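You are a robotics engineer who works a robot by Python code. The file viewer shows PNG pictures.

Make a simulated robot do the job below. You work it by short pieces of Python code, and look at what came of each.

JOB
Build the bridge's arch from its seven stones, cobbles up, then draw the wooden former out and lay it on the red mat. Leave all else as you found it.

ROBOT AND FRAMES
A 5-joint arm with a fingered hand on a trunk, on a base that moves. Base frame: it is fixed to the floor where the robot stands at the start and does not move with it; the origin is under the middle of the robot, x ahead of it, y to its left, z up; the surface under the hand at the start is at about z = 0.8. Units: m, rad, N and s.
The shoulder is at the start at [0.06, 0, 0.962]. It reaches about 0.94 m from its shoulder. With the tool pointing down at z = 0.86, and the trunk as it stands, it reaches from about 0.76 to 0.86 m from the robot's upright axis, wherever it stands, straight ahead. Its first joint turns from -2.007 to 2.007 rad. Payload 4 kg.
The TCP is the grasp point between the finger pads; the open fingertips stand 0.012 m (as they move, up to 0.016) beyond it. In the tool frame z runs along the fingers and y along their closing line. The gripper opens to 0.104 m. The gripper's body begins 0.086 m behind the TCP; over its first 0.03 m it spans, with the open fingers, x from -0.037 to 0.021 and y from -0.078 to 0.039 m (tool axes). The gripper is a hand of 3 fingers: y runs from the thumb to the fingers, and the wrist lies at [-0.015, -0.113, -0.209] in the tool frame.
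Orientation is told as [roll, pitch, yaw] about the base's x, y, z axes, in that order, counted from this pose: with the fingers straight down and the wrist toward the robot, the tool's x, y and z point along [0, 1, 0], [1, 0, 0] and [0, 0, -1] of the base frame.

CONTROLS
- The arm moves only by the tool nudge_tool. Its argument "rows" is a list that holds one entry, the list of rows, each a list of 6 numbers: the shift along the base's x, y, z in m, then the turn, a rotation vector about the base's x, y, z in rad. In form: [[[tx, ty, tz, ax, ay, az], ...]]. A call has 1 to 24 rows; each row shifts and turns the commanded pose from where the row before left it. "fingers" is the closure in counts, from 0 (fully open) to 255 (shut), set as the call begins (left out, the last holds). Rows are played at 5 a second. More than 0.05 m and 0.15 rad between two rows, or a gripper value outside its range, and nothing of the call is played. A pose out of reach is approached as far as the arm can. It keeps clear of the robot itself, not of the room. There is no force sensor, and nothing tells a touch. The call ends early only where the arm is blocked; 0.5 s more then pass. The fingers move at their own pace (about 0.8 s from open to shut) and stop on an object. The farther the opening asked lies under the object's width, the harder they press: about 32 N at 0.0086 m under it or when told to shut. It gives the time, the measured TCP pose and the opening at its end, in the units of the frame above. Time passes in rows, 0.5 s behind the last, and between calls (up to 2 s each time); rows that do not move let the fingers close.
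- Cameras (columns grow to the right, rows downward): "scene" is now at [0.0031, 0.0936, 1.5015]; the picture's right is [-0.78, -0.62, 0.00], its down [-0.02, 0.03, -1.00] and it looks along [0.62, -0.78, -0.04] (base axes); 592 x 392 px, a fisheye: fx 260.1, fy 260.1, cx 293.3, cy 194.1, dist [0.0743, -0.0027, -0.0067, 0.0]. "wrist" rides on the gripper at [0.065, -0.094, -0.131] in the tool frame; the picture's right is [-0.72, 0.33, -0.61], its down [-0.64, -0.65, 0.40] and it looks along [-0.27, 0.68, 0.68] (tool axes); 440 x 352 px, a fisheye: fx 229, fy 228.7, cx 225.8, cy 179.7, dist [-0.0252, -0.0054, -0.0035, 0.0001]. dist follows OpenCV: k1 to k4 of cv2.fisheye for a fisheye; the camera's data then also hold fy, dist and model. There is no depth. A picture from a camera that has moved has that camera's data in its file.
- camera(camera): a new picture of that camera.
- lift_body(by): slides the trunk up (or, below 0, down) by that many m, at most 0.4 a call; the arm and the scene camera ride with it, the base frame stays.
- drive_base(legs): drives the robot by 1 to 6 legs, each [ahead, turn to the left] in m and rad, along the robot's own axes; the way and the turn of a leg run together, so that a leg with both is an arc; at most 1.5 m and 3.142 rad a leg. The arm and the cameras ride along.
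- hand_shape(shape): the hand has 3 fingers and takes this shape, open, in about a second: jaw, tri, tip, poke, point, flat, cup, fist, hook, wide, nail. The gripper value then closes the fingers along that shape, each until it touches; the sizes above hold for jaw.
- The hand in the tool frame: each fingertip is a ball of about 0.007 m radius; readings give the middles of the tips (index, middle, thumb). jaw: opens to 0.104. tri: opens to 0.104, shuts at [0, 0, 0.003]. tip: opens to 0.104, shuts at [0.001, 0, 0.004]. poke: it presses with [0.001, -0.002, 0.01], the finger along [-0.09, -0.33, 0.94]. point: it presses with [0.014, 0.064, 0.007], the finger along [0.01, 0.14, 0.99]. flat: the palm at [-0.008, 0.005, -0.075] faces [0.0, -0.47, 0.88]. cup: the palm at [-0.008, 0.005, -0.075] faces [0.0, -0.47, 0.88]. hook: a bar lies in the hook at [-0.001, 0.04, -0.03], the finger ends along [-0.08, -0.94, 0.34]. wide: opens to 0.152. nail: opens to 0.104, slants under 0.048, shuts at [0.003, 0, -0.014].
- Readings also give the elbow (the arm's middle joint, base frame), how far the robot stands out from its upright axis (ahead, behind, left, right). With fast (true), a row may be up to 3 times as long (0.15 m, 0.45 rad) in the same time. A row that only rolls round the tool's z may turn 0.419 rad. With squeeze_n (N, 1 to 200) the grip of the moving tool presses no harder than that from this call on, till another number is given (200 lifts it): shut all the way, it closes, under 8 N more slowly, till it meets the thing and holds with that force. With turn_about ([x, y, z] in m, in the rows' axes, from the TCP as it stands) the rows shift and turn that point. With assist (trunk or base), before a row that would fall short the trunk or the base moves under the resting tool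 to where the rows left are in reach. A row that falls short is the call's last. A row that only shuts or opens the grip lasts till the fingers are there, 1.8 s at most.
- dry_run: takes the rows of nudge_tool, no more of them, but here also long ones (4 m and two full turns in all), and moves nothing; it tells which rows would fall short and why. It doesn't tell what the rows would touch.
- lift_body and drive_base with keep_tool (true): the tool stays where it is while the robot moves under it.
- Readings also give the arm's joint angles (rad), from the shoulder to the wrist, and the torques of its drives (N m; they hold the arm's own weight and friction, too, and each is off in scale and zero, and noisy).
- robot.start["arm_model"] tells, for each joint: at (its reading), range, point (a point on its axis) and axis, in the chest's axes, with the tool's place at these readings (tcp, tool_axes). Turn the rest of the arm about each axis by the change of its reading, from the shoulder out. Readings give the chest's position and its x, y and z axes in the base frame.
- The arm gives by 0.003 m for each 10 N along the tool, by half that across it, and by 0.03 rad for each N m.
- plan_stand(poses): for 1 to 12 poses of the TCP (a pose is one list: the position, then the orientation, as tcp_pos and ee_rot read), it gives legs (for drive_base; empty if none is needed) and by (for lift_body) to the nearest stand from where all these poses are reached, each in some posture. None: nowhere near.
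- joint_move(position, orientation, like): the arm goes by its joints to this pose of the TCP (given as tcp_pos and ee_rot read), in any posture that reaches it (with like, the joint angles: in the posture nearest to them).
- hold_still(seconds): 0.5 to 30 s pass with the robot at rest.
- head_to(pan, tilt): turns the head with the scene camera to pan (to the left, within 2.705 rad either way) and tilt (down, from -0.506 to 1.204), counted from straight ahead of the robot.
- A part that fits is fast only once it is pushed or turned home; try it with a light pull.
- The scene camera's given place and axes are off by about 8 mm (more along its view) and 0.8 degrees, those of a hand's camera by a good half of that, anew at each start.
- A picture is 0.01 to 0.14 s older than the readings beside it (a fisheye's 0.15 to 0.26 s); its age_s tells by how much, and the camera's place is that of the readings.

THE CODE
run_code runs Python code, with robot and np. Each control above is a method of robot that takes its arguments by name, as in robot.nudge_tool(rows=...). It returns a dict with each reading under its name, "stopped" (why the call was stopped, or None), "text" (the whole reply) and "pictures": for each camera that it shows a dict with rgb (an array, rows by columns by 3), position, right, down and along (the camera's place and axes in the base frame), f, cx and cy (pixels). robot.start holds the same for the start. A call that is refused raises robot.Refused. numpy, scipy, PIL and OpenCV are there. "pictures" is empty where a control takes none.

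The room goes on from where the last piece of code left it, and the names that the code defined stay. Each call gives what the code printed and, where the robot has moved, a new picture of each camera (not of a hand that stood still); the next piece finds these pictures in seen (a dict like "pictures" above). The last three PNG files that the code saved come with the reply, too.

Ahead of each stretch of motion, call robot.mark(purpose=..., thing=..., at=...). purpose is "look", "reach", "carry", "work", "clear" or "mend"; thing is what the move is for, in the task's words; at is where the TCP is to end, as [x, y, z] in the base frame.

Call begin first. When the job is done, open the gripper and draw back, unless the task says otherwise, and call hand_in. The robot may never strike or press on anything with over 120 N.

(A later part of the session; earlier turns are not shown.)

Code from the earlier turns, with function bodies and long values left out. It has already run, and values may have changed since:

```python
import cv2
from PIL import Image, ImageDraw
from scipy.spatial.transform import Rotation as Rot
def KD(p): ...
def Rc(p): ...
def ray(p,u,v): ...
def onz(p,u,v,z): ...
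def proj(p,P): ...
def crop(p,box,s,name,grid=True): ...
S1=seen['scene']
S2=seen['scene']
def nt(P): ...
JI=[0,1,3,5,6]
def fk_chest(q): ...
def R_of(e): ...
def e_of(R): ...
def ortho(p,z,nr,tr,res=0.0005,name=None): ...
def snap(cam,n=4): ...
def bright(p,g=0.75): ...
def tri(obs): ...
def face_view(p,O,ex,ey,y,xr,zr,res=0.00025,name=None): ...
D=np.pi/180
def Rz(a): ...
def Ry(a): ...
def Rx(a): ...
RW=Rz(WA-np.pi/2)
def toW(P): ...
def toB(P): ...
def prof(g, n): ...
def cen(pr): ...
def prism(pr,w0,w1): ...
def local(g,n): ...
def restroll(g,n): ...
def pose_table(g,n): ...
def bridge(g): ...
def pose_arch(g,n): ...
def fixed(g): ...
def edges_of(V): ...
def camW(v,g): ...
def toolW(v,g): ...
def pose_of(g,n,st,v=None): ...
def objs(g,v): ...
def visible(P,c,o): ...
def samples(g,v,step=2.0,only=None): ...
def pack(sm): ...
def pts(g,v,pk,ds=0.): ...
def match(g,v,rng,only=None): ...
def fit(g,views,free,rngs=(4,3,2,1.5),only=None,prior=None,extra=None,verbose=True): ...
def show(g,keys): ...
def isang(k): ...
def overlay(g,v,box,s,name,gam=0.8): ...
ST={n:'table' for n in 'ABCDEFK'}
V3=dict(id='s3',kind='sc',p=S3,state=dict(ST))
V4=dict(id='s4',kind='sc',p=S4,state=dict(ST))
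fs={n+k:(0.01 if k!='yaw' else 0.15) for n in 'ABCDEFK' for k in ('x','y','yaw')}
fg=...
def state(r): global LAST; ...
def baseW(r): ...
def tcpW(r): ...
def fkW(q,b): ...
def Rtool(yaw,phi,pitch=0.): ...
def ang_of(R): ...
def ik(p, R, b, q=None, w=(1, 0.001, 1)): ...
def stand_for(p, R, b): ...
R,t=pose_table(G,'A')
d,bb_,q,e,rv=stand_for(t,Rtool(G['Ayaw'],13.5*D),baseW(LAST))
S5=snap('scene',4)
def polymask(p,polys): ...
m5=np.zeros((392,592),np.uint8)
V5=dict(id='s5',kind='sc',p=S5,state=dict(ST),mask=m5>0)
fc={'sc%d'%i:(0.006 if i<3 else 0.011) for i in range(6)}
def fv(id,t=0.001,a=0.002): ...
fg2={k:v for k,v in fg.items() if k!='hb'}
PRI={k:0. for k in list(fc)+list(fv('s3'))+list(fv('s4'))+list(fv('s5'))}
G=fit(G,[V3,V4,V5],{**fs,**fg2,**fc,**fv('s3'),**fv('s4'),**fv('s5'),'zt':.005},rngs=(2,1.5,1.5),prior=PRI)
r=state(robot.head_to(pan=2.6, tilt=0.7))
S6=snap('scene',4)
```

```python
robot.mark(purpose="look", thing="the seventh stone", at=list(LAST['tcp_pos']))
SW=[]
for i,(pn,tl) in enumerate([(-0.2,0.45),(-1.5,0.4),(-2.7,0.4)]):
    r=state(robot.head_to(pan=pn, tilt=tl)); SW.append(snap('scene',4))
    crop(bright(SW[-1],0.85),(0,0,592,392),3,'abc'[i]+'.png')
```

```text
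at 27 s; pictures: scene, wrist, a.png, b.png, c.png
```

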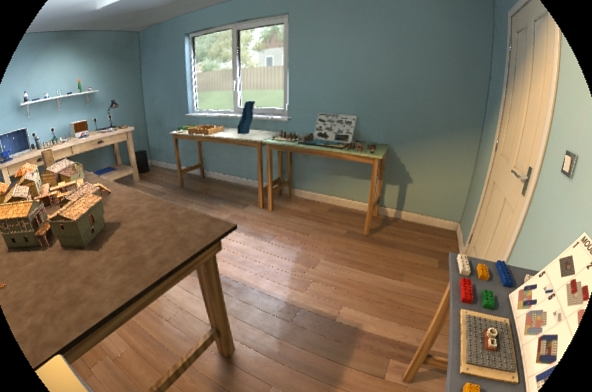

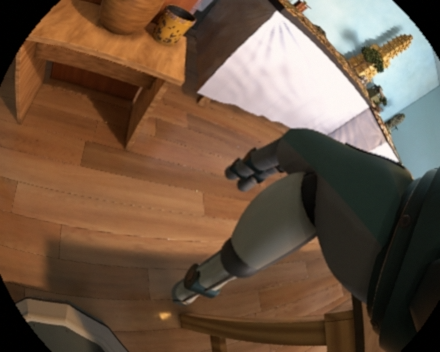

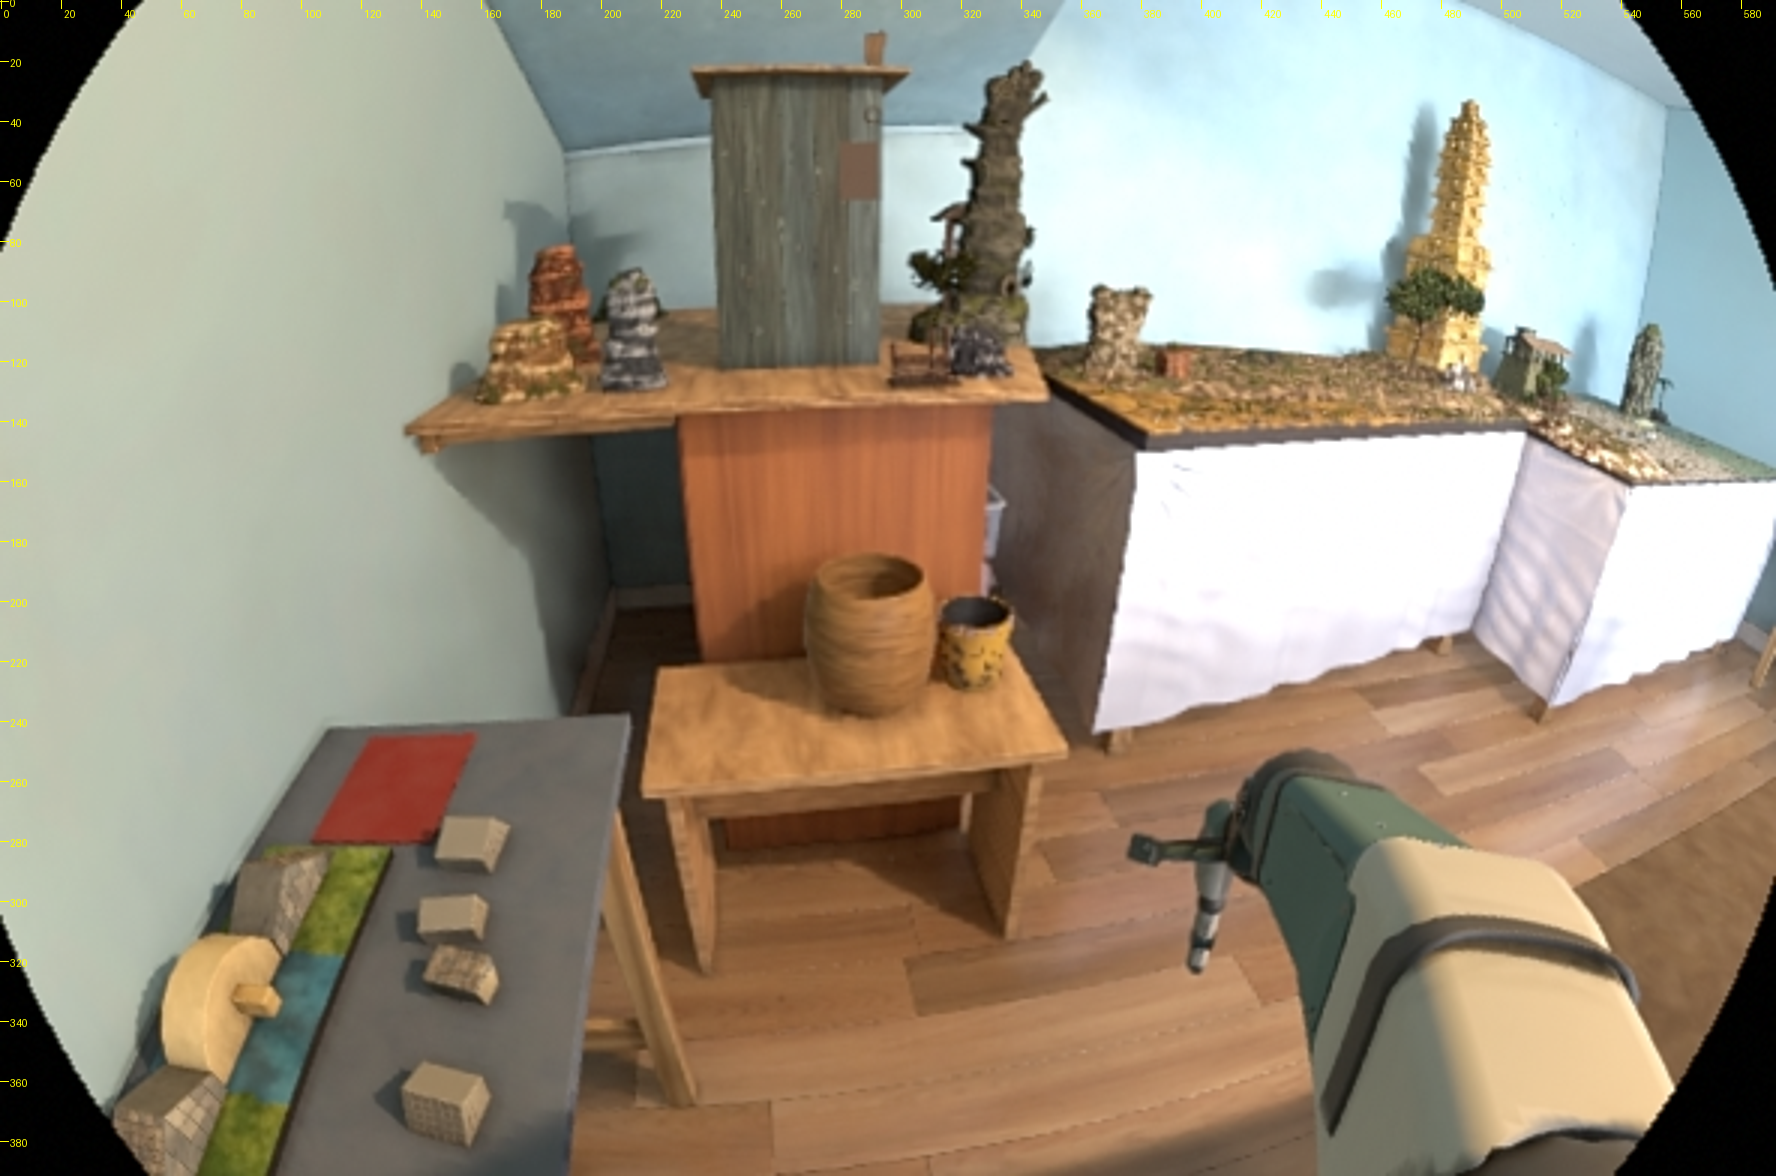

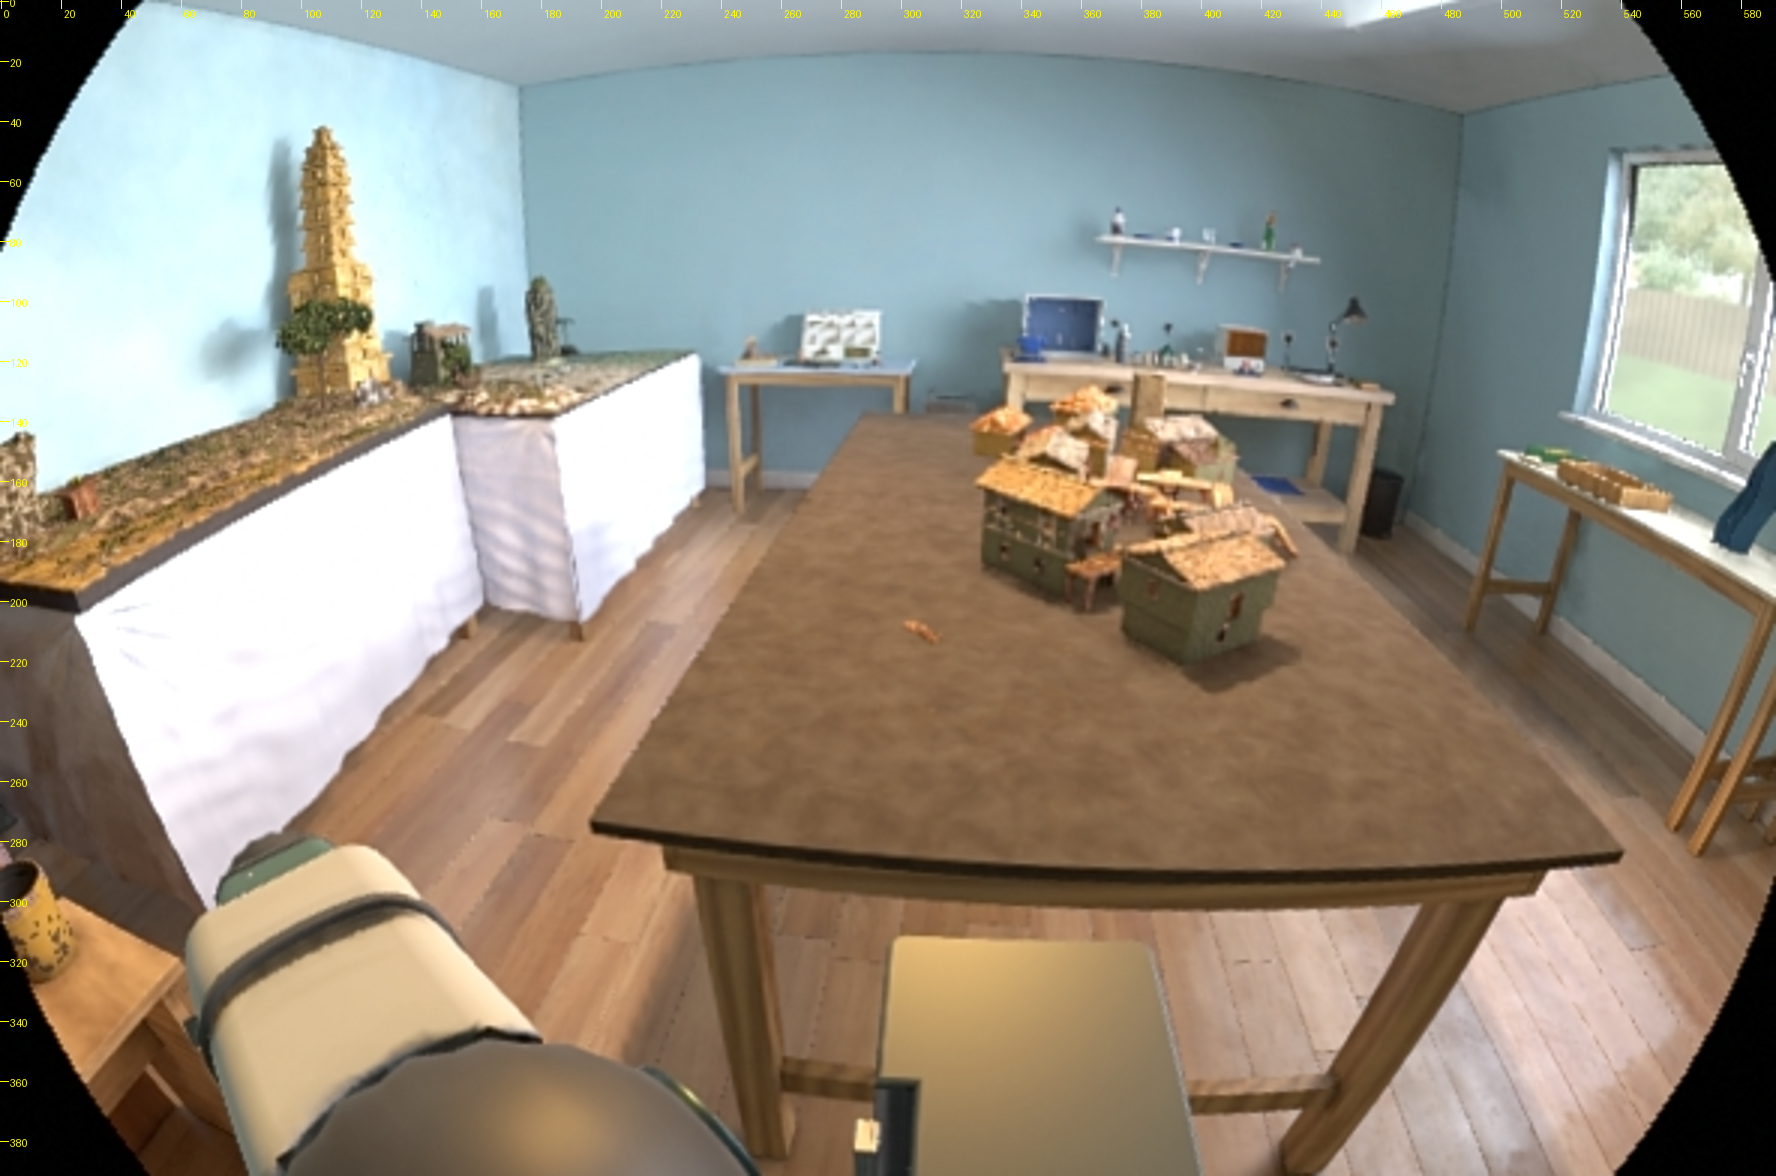

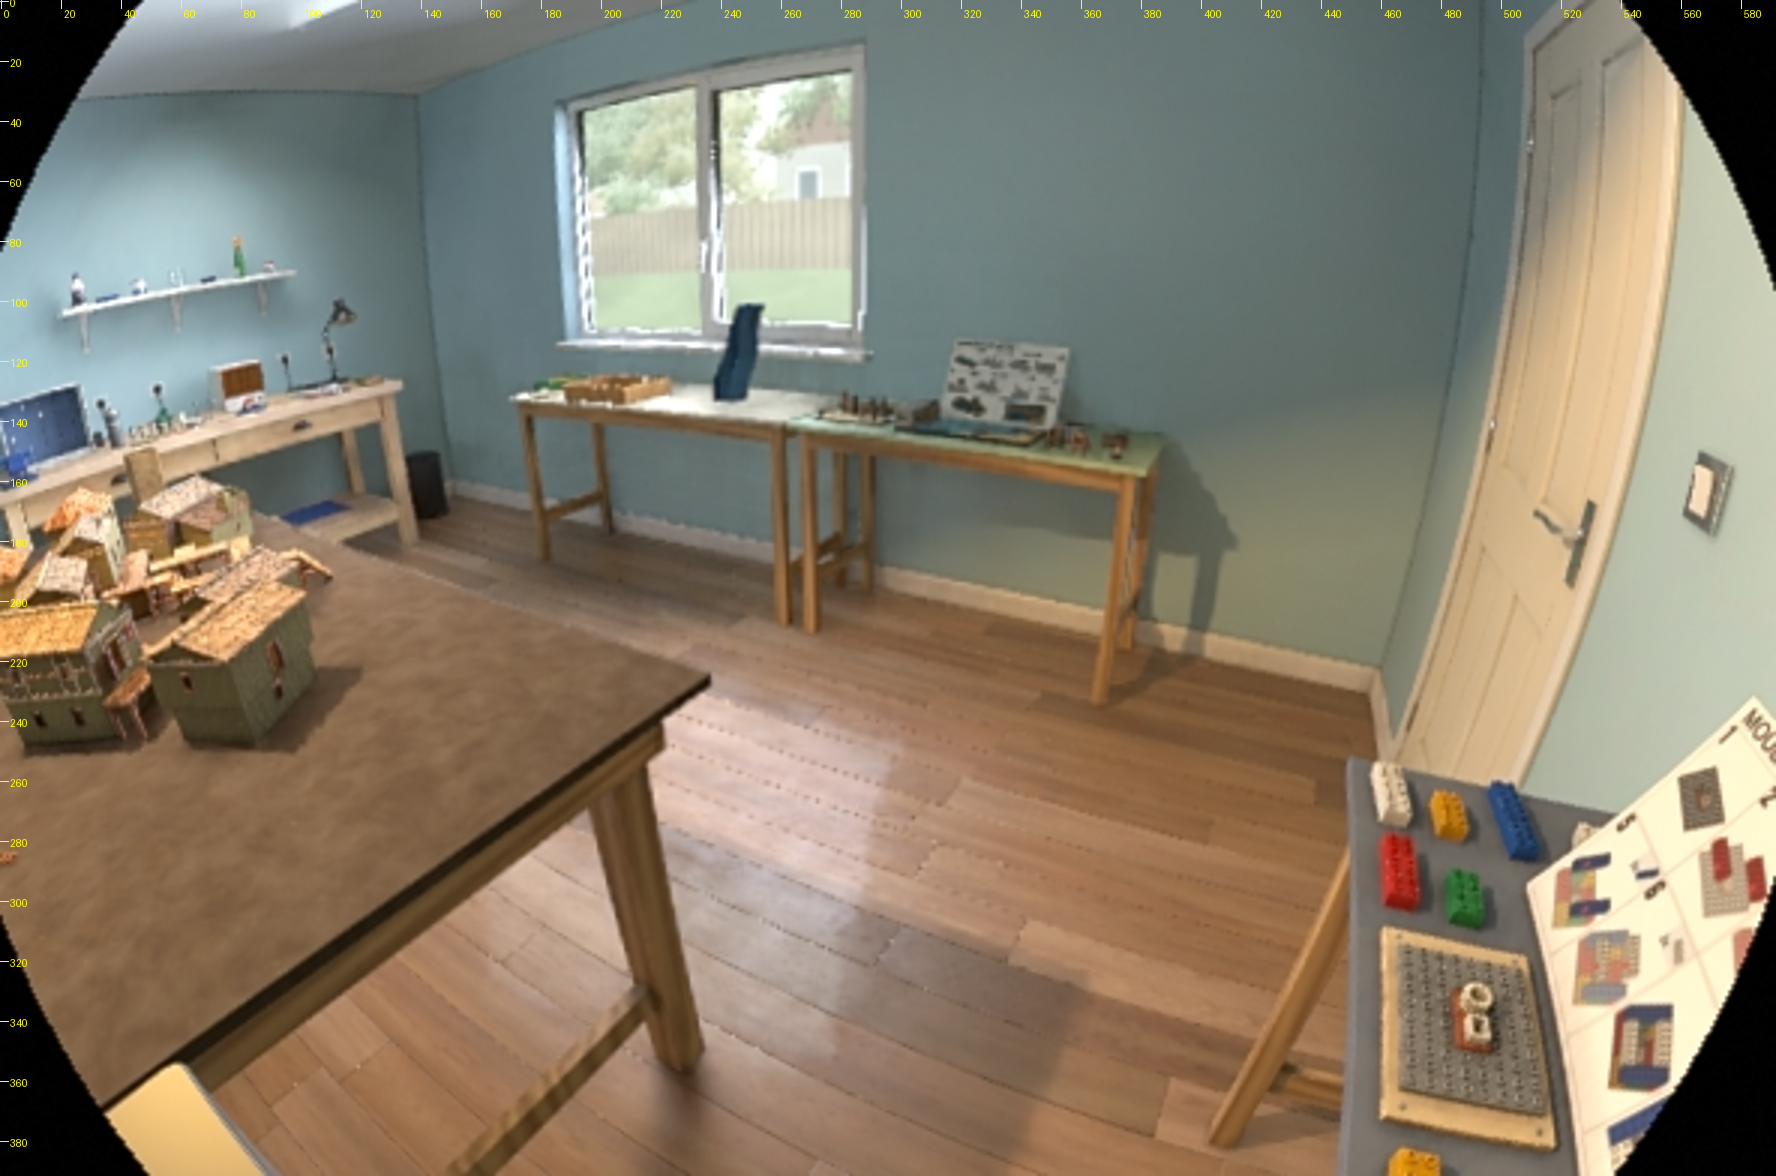

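```python
crop(SW[2],(160,95,400,175),7,'a.png')
crop(SW[1],(225,60,475,150),7,'b.png')
for hyp in (dict(KH=0.024,Kt=0.031,Kb=0.0235),dict(KH=0.0185,Kt=0.033,Kb=0.032)):
    g=dict(G); g.update(hyp)
    g=fit(g,[V3,V4,V5],{'Kx':.01,'Ky':.01,'Kyaw':.1,'KL':.01},rngs=(2,1.5,1.5),only=['K']); show(g,['Kx','Ky','Kyaw','KL'])
    ims=[overlay(g,V4,(160,176,210,232),10,'c.png'),overlay(g,V5,(305,155,355,211),10,'c.png')]
    if hyp['KH']>0.02: big=Image.new('RGB',(1000,1120)); y=0
    else: y=560
    big.paste(ims[0],(0,y)); big.paste(ims[1],(500,y))
big.save('c.png')
```

```text
rms 0.477 156
Kx=-290.0(0.3)  Ky=-20.9(0.5)  Kyaw=-26.4(0.5)  KL=95.2(1.0)
rms 0.235 166
Kx=-292.4(0.2)  Ky=-17.5(0.4)  Kyaw=-26.0(0.4)  KL=96.2(0.8)
at 27 s; pictures: a.png, b.png, c.png
```

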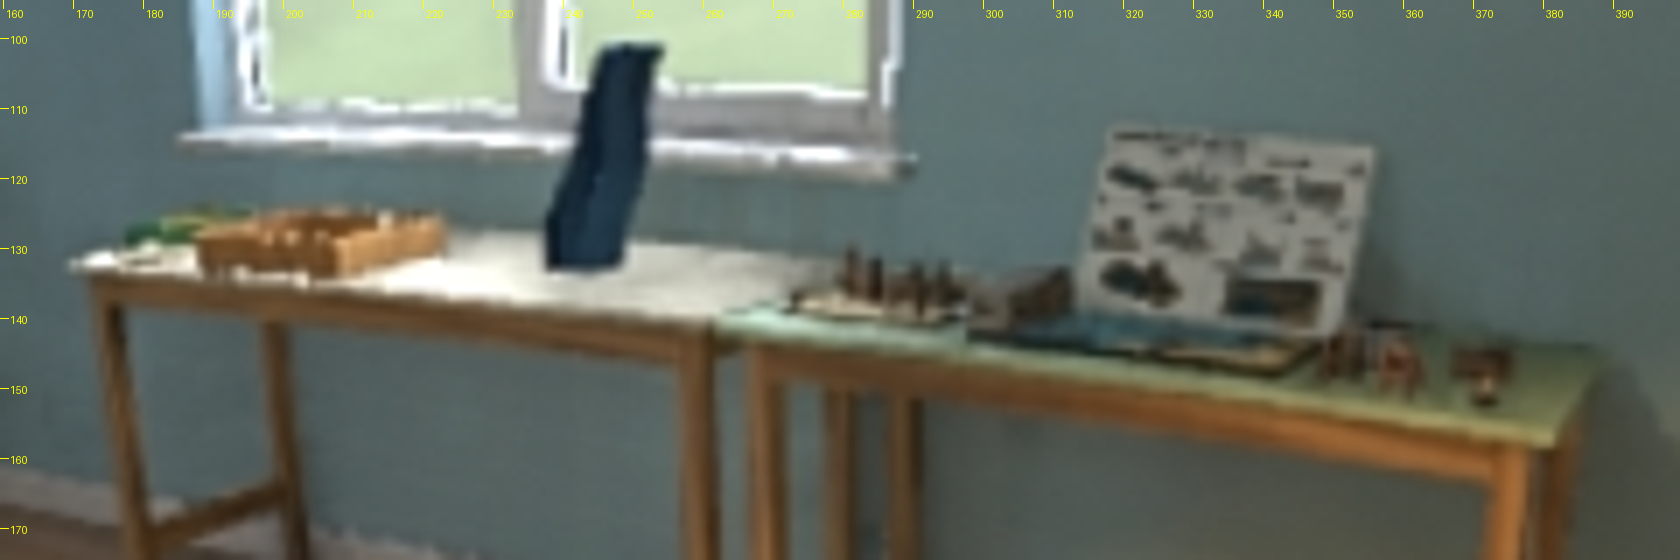

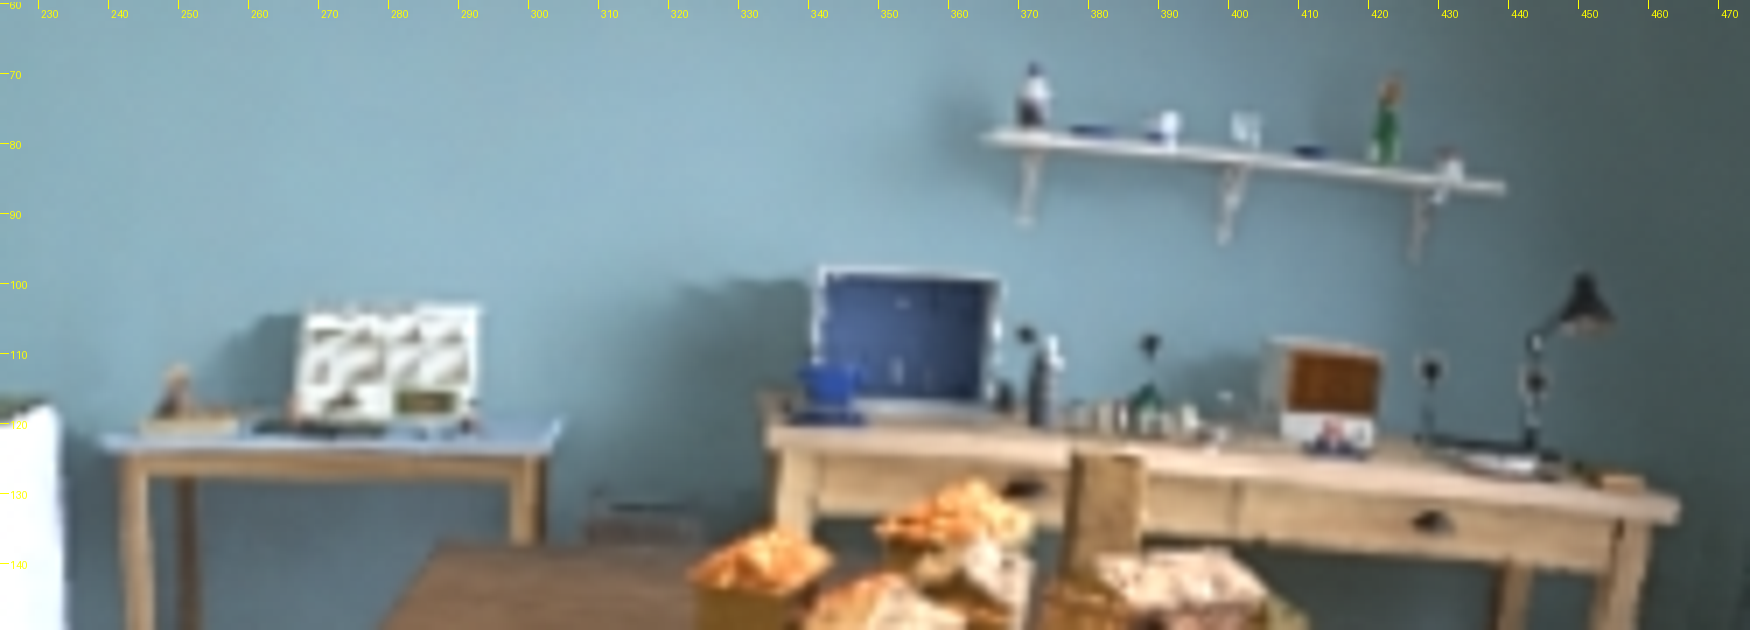

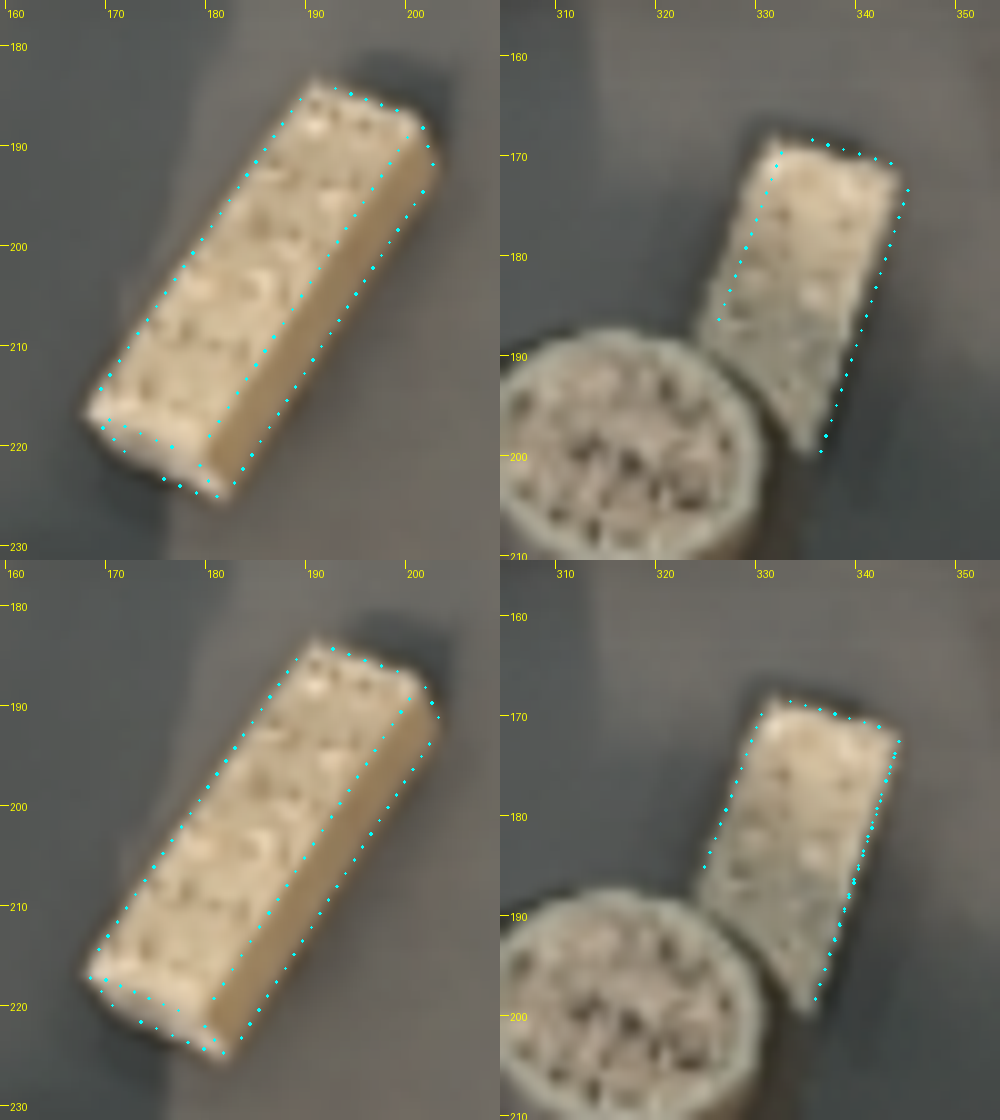

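```python
crop(bright(S1,0.7),(230,170,530,392),5,'a.png')
crop(bright(S2,0.7),(90,60,350,280),6,'b.png')
crop(bright(SW[0],0.7),(20,180,360,392),5,'c.png')
```

```text
at 27 s; pictures: a.png, b.png, c.png
```

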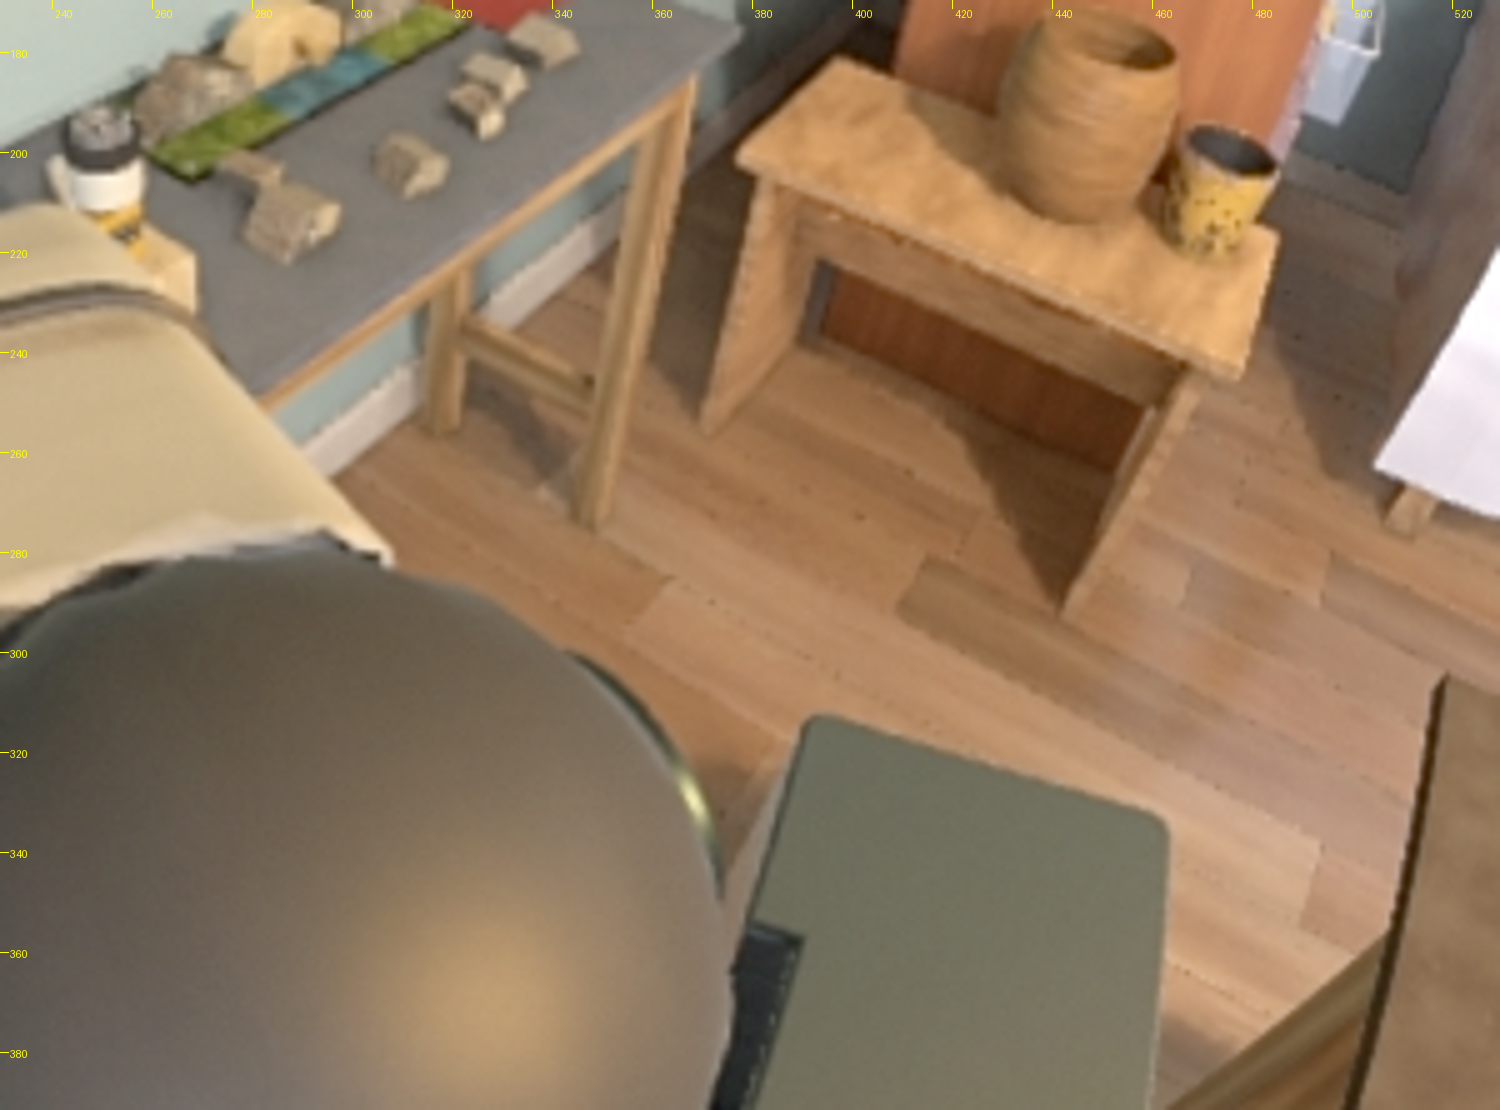

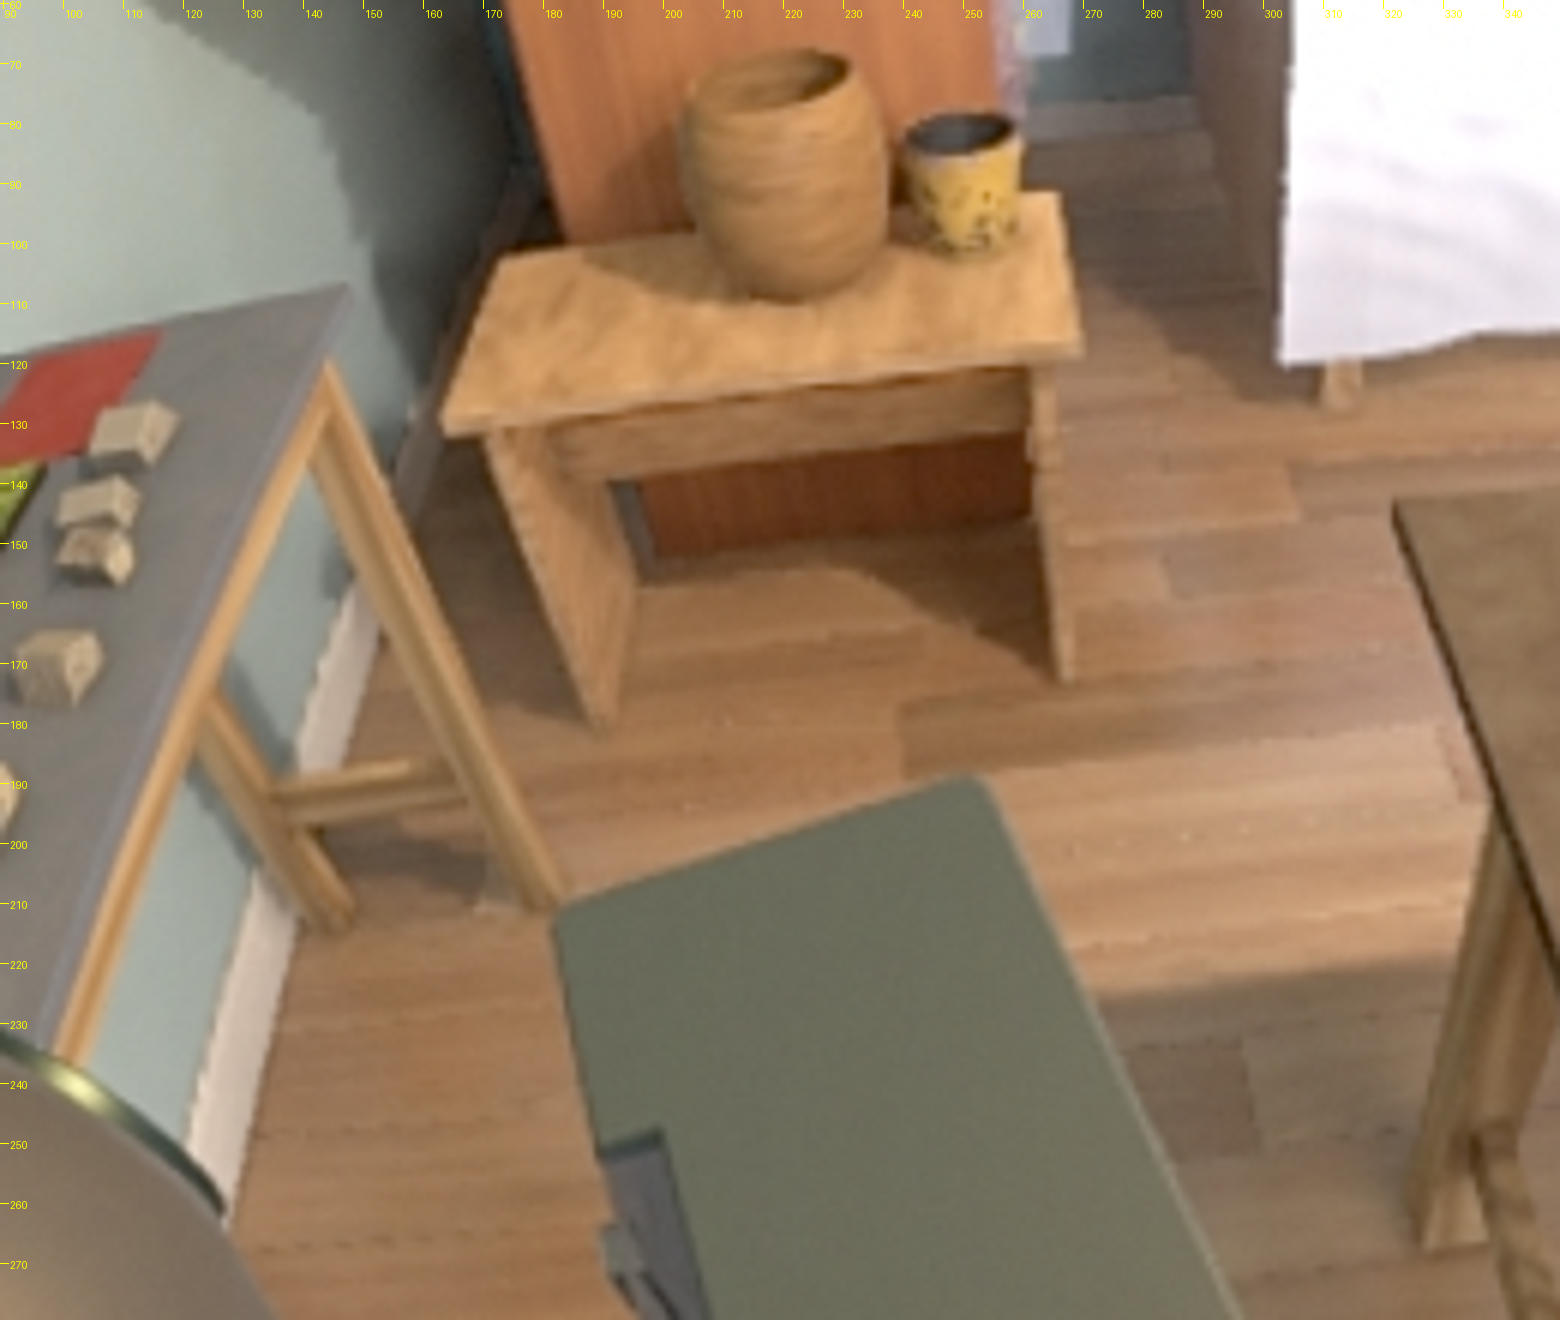

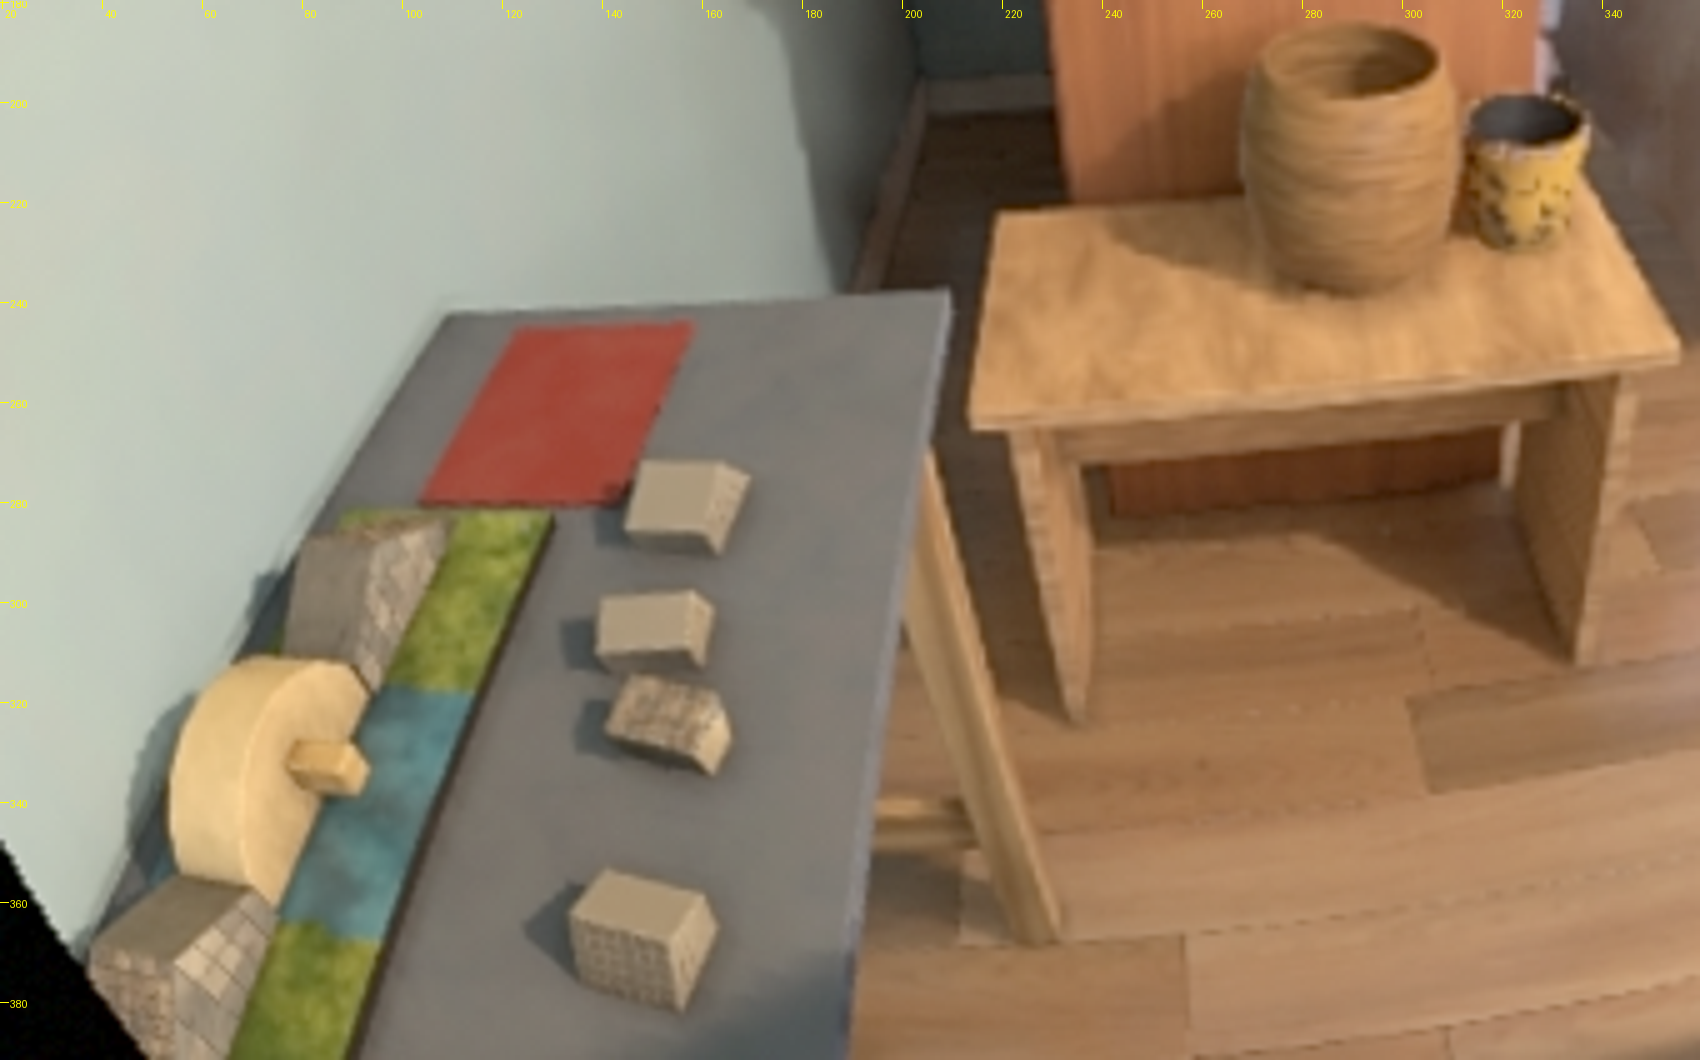

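```python
from scipy.interpolate import CubicSpline, PchipInterpolator
def rows_from(poses,start=None):
    p0,R0=start or tcpW(LAST); rows=[]
    for p,R in poses:
        rows.append(np.r_[RW@(p-p0),RW@Rot.from_matrix(R@R0.T).as_rotvec()].round(5).tolist()); p0,R0=p,R
    return rows
def path_q(qs,b,vl=0.042,va=0.125,nmin=2,ease=True,endslow=1.0):
    # smooth joint-space path through qs, sampled to rows
    qs=np.array(qs,float); P=[fkW(q,b) for q in qs]
    seg=[max(np.linalg.norm(P[i+1][0]-P[i][0])/vl,np.linalg.norm(Rot.from_matrix(P[i+1][1]@P[i][1].T).as_rotvec())/va,1e-3) for i in range(len(P)-1)]
    u=np.r_[0,np.cumsum(seg)]; sp=PchipInterpolator(u,qs) if len(qs)>2 else (lambda x: qs[0]+np.outer(np.atleast_1d(x)/u[-1],qs[1]-qs[0]))
    uu=np.linspace(0,u[-1],200); F=[fkW(q,b) for q in sp(uu)]
    ds=[max(np.linalg.norm(F[i+1][0]-F[i][0])/vl,np.linalg.norm(Rot.from_matrix(F[i+1][1]@F[i][1].T).as_rotvec())/va) for i in range(199)]
    S=np.r_[0,np.cumsum(ds)]; n=max(nmin,int(np.ceil(S[-1]+(1.4 if ease else 0))))
    w=np.ones(n)
    if ease and n>=3: w[0]=0.55; w[-1]=0.35*endslow; w[-2]=0.8 if n>3 else 1
    ss=np.cumsum(w)/w.sum()*S[-1]
    return [fkW(q,b) for q in sp(np.interp(ss,S,uu))]
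def qnow(): return np.array(LAST['joint angles'],float)
def go(poses,dry=False,extra=0,**kw):
    # model poses -> rows; the start's reading offset is blended out along the way
    pm,Rm=tcpW(LAST); pq,Rq=fkW(qnow(),baseW(LAST)); n=len(poses); dp=pm-pq; dr=Rot.from_matrix(Rm@Rq.T).as_rotvec()
    ps=[(p+dp*(1-(i+1)/n),Rot.from_rotvec(dr*(1-(i+1)/n)).as_matrix()@R) for i,(p,R) in enumerate(poses)]
    rows=rows_from(ps)+[[0.]*6]*extra; A=np.array(rows)
    info='n=%d max %.3f %.3f'%(len(rows),np.linalg.norm(A[:,:3],axis=1).max(),np.linalg.norm(A[:,3:],axis=1).max())
    if dry:
        print(info,robot.dry_run(rows=[rows[:24]])['text']); return
    for k in range(0,len(rows),24):
        r=state(robot.nudge_tool(rows=[rows[k:k+24]],**kw))
        if r['stopped'] or 'out of reach' in r['text']: print(r['text']); break
    p,R=tcpW(r); print(info,'tcp',(p*1000).round(1),'ang',(ang_of(R)/D).round(1),'err',((p-poses[-1][0])*1000).round(1),(Rot.from_matrix(R@poses[-1][1].T).as_rotvec()/D).round(1),'open',r['opening'],'q',np.array(r['joint angles'])[JI],'chest',r['chest position'][2])
    return r
def cnt(w): return int(round(255*(1-w/0.1038)))
robot.mark(purpose="look", thing="bridge and stones", at=list(LAST['tcp_pos']))
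r=state(robot.head_to(pan=1.3, tilt=0.9))
b=baseW(r); print(b,tcpW(r)[0],fkW(qnow(),b)[0])
R,t=pose_table(G,'A'); tg=t+R@Ry(-restroll(G,'A'))@np.array([-0.006,0,0.002])
qg,e,rv=ik(tg,Rtool(G['Ayaw'],13.5*D),b); Pg,Rg=fkW(qg,b); print(qg,e,rv/D,ang_of(Rg)/D,tg)
qa,e,rv=ik(tg-Rg[:,2]*0.085,Rg,b,qg); print(qa,e,rv/D)
qm=qa.copy(); qm[0]=-0.2; qm[6]=-0.15; pm_,Rm_=fkW(qm,b); qm,_,_=ik(pm_+[0,0,0.015],Rm_,b,qm)
ps=path_q([qnow(),qm,qa],b)
print(np.array([p for p,_ in ps]).round(3))
go(ps,dry=True)
```

```text
[-0.35856113 -0.61116531  0.03979633  0.8367    ] [ 0.03826038 -0.79453136  0.8284    ] [ 0.03815149 -0.79545701  0.82837203]
[-1.30119067 -0.09653166  0.          2.22496236  0.          0.33304848
 -0.37214229] 9.333188549570081e-12 [-1.32104544e-07  2.80486400e-01 -1.87959501e-07] [3.71213428e+00 1.32195136e+01 8.74151230e-08] [-0.19880104 -0.1767628   0.81510782]
[-1.33937077 -0.19102377  0.          2.06773093  0.          0.59342999
 -0.32321083] 5.986528695580376e-11 [-7.37563914e-07  1.82215892e+00 -1.21475098e-06]
[[ 0.053 -0.781  0.837]
 [ 0.076 -0.752  0.851]
 [ 0.097 -0.72   0.866]
 [ 0.113 -0.686  0.879]
 [ 0.125 -0.649  0.891]
 [ 0.133 -0.611  0.901]
 [ 0.136 -0.571  0.908]
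 [ 0.133 -0.531  0.913]
 [ 0.125 -0.492  0.913]
 [ 0.112 -0.453  0.913]
 [ 0.096 -0.416  0.912]
 [ 0.077 -0.381  0.912]
 [ 0.054 -0.348  0.911]
 [ 0.029 -0.316  0.91 ]
 [ 0.    -0.288  0.909]
 [-0.03  -0.261  0.908]
 [-0.063 -0.238  0.907]
 [-0.098 -0.218  0.905]
 [-0.135 -0.202  0.903]
 [-0.173 -0.189  0.901]
 [-0.204 -0.181  0.899]
 [-0.218 -0.178  0.898]]
n=22 max 0.040 0.111 every row is in reach
fingertips at the last pose, as now bent (base frame): [[0.464, -0.658, 0.894], [0.461, -0.675, 0.896], [0.348, -0.64, 0.896]]
at 30 s; pictures: scene, wrist
```

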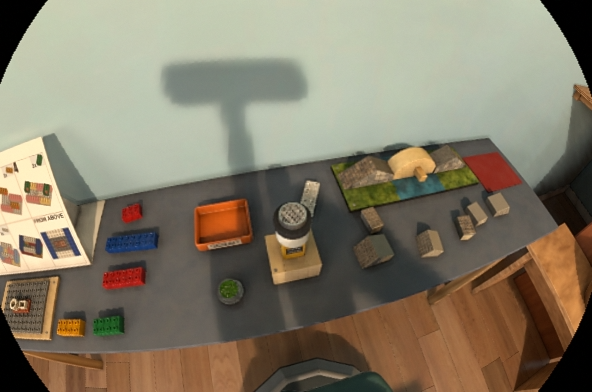

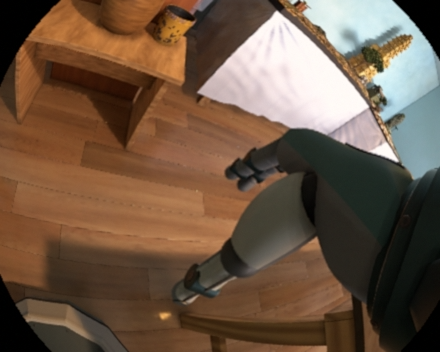

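```python
robot.mark(purpose="reach", thing="left springer stone", at=toB(tg).round(4).tolist())
r=go(ps,fingers=cnt(0.060))
print(r['text'])
def wview(id,st=None,n=4,**kw):
    p=snap('wrist',n); pt,Rt=tcpW(LAST)
    return dict(id=id,kind='wc',p=p,state=dict(st or ST),pt=pt,Rt=Rt,tips=np.array(LAST['fingertips']),open=LAST['opening'],**kw)
Va=wview('w1')
crop(bright(Va['p']),(0,0,440,352),3,'a.png')
overlay(G,Va,(0,0,440,352),3,'b.png')
```

```text
n=22 max 0.040 0.111 tcp [-218.4 -179.3  896.8] ang [ 3.6 11.5  0.2] err [-0.2 -1.3 -1.1] [ 0.2 -0.1 -0.1] open 0.0619 q [-1.337 -0.197  2.075  0.586 -0.325] chest 0.8367
clock: 35.3
tcp_pos: [0.4049, -0.6519, 0.8968]
ee_rot: [-0.201, -0.003, -0.205]
opening: 0.0619
shape: jaw
fingertips: [[0.0058, 0.0372, 0.0039], [-0.0118, 0.0367, 0.0043], [-0.0006, -0.0375, 0.0028]]
joint angles: [-1.337, -0.197, 0.0, 2.075, 0.0, 0.586, -0.325]
joint torques: [-0.4, -7.64, -0.37, -7.15, 0.0, -0.53, 0.06]
elbow: [-0.014, -0.4438, 1.1749]
joints allow a turn about the tool's z of: [0.0, 0.0]
trunk travel left (down, up): [-0.35, 0.64]
robot x, y, heading: [0.0256, -0.4032, -1.799]
stands out: [0.286, 0.286, 0.495, 0.326]
chest position: [0.0257, -0.4024, 0.8367]
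chest axes: [[-0.2247, -0.9744, 0.0], [0.9744, -0.2247, -0.0001], [0.0001, 0.0, 1.0]]
head pan, tilt: [1.3, 0.902]
at 35 s; pictures: scene, wrist, a.png, b.png
```

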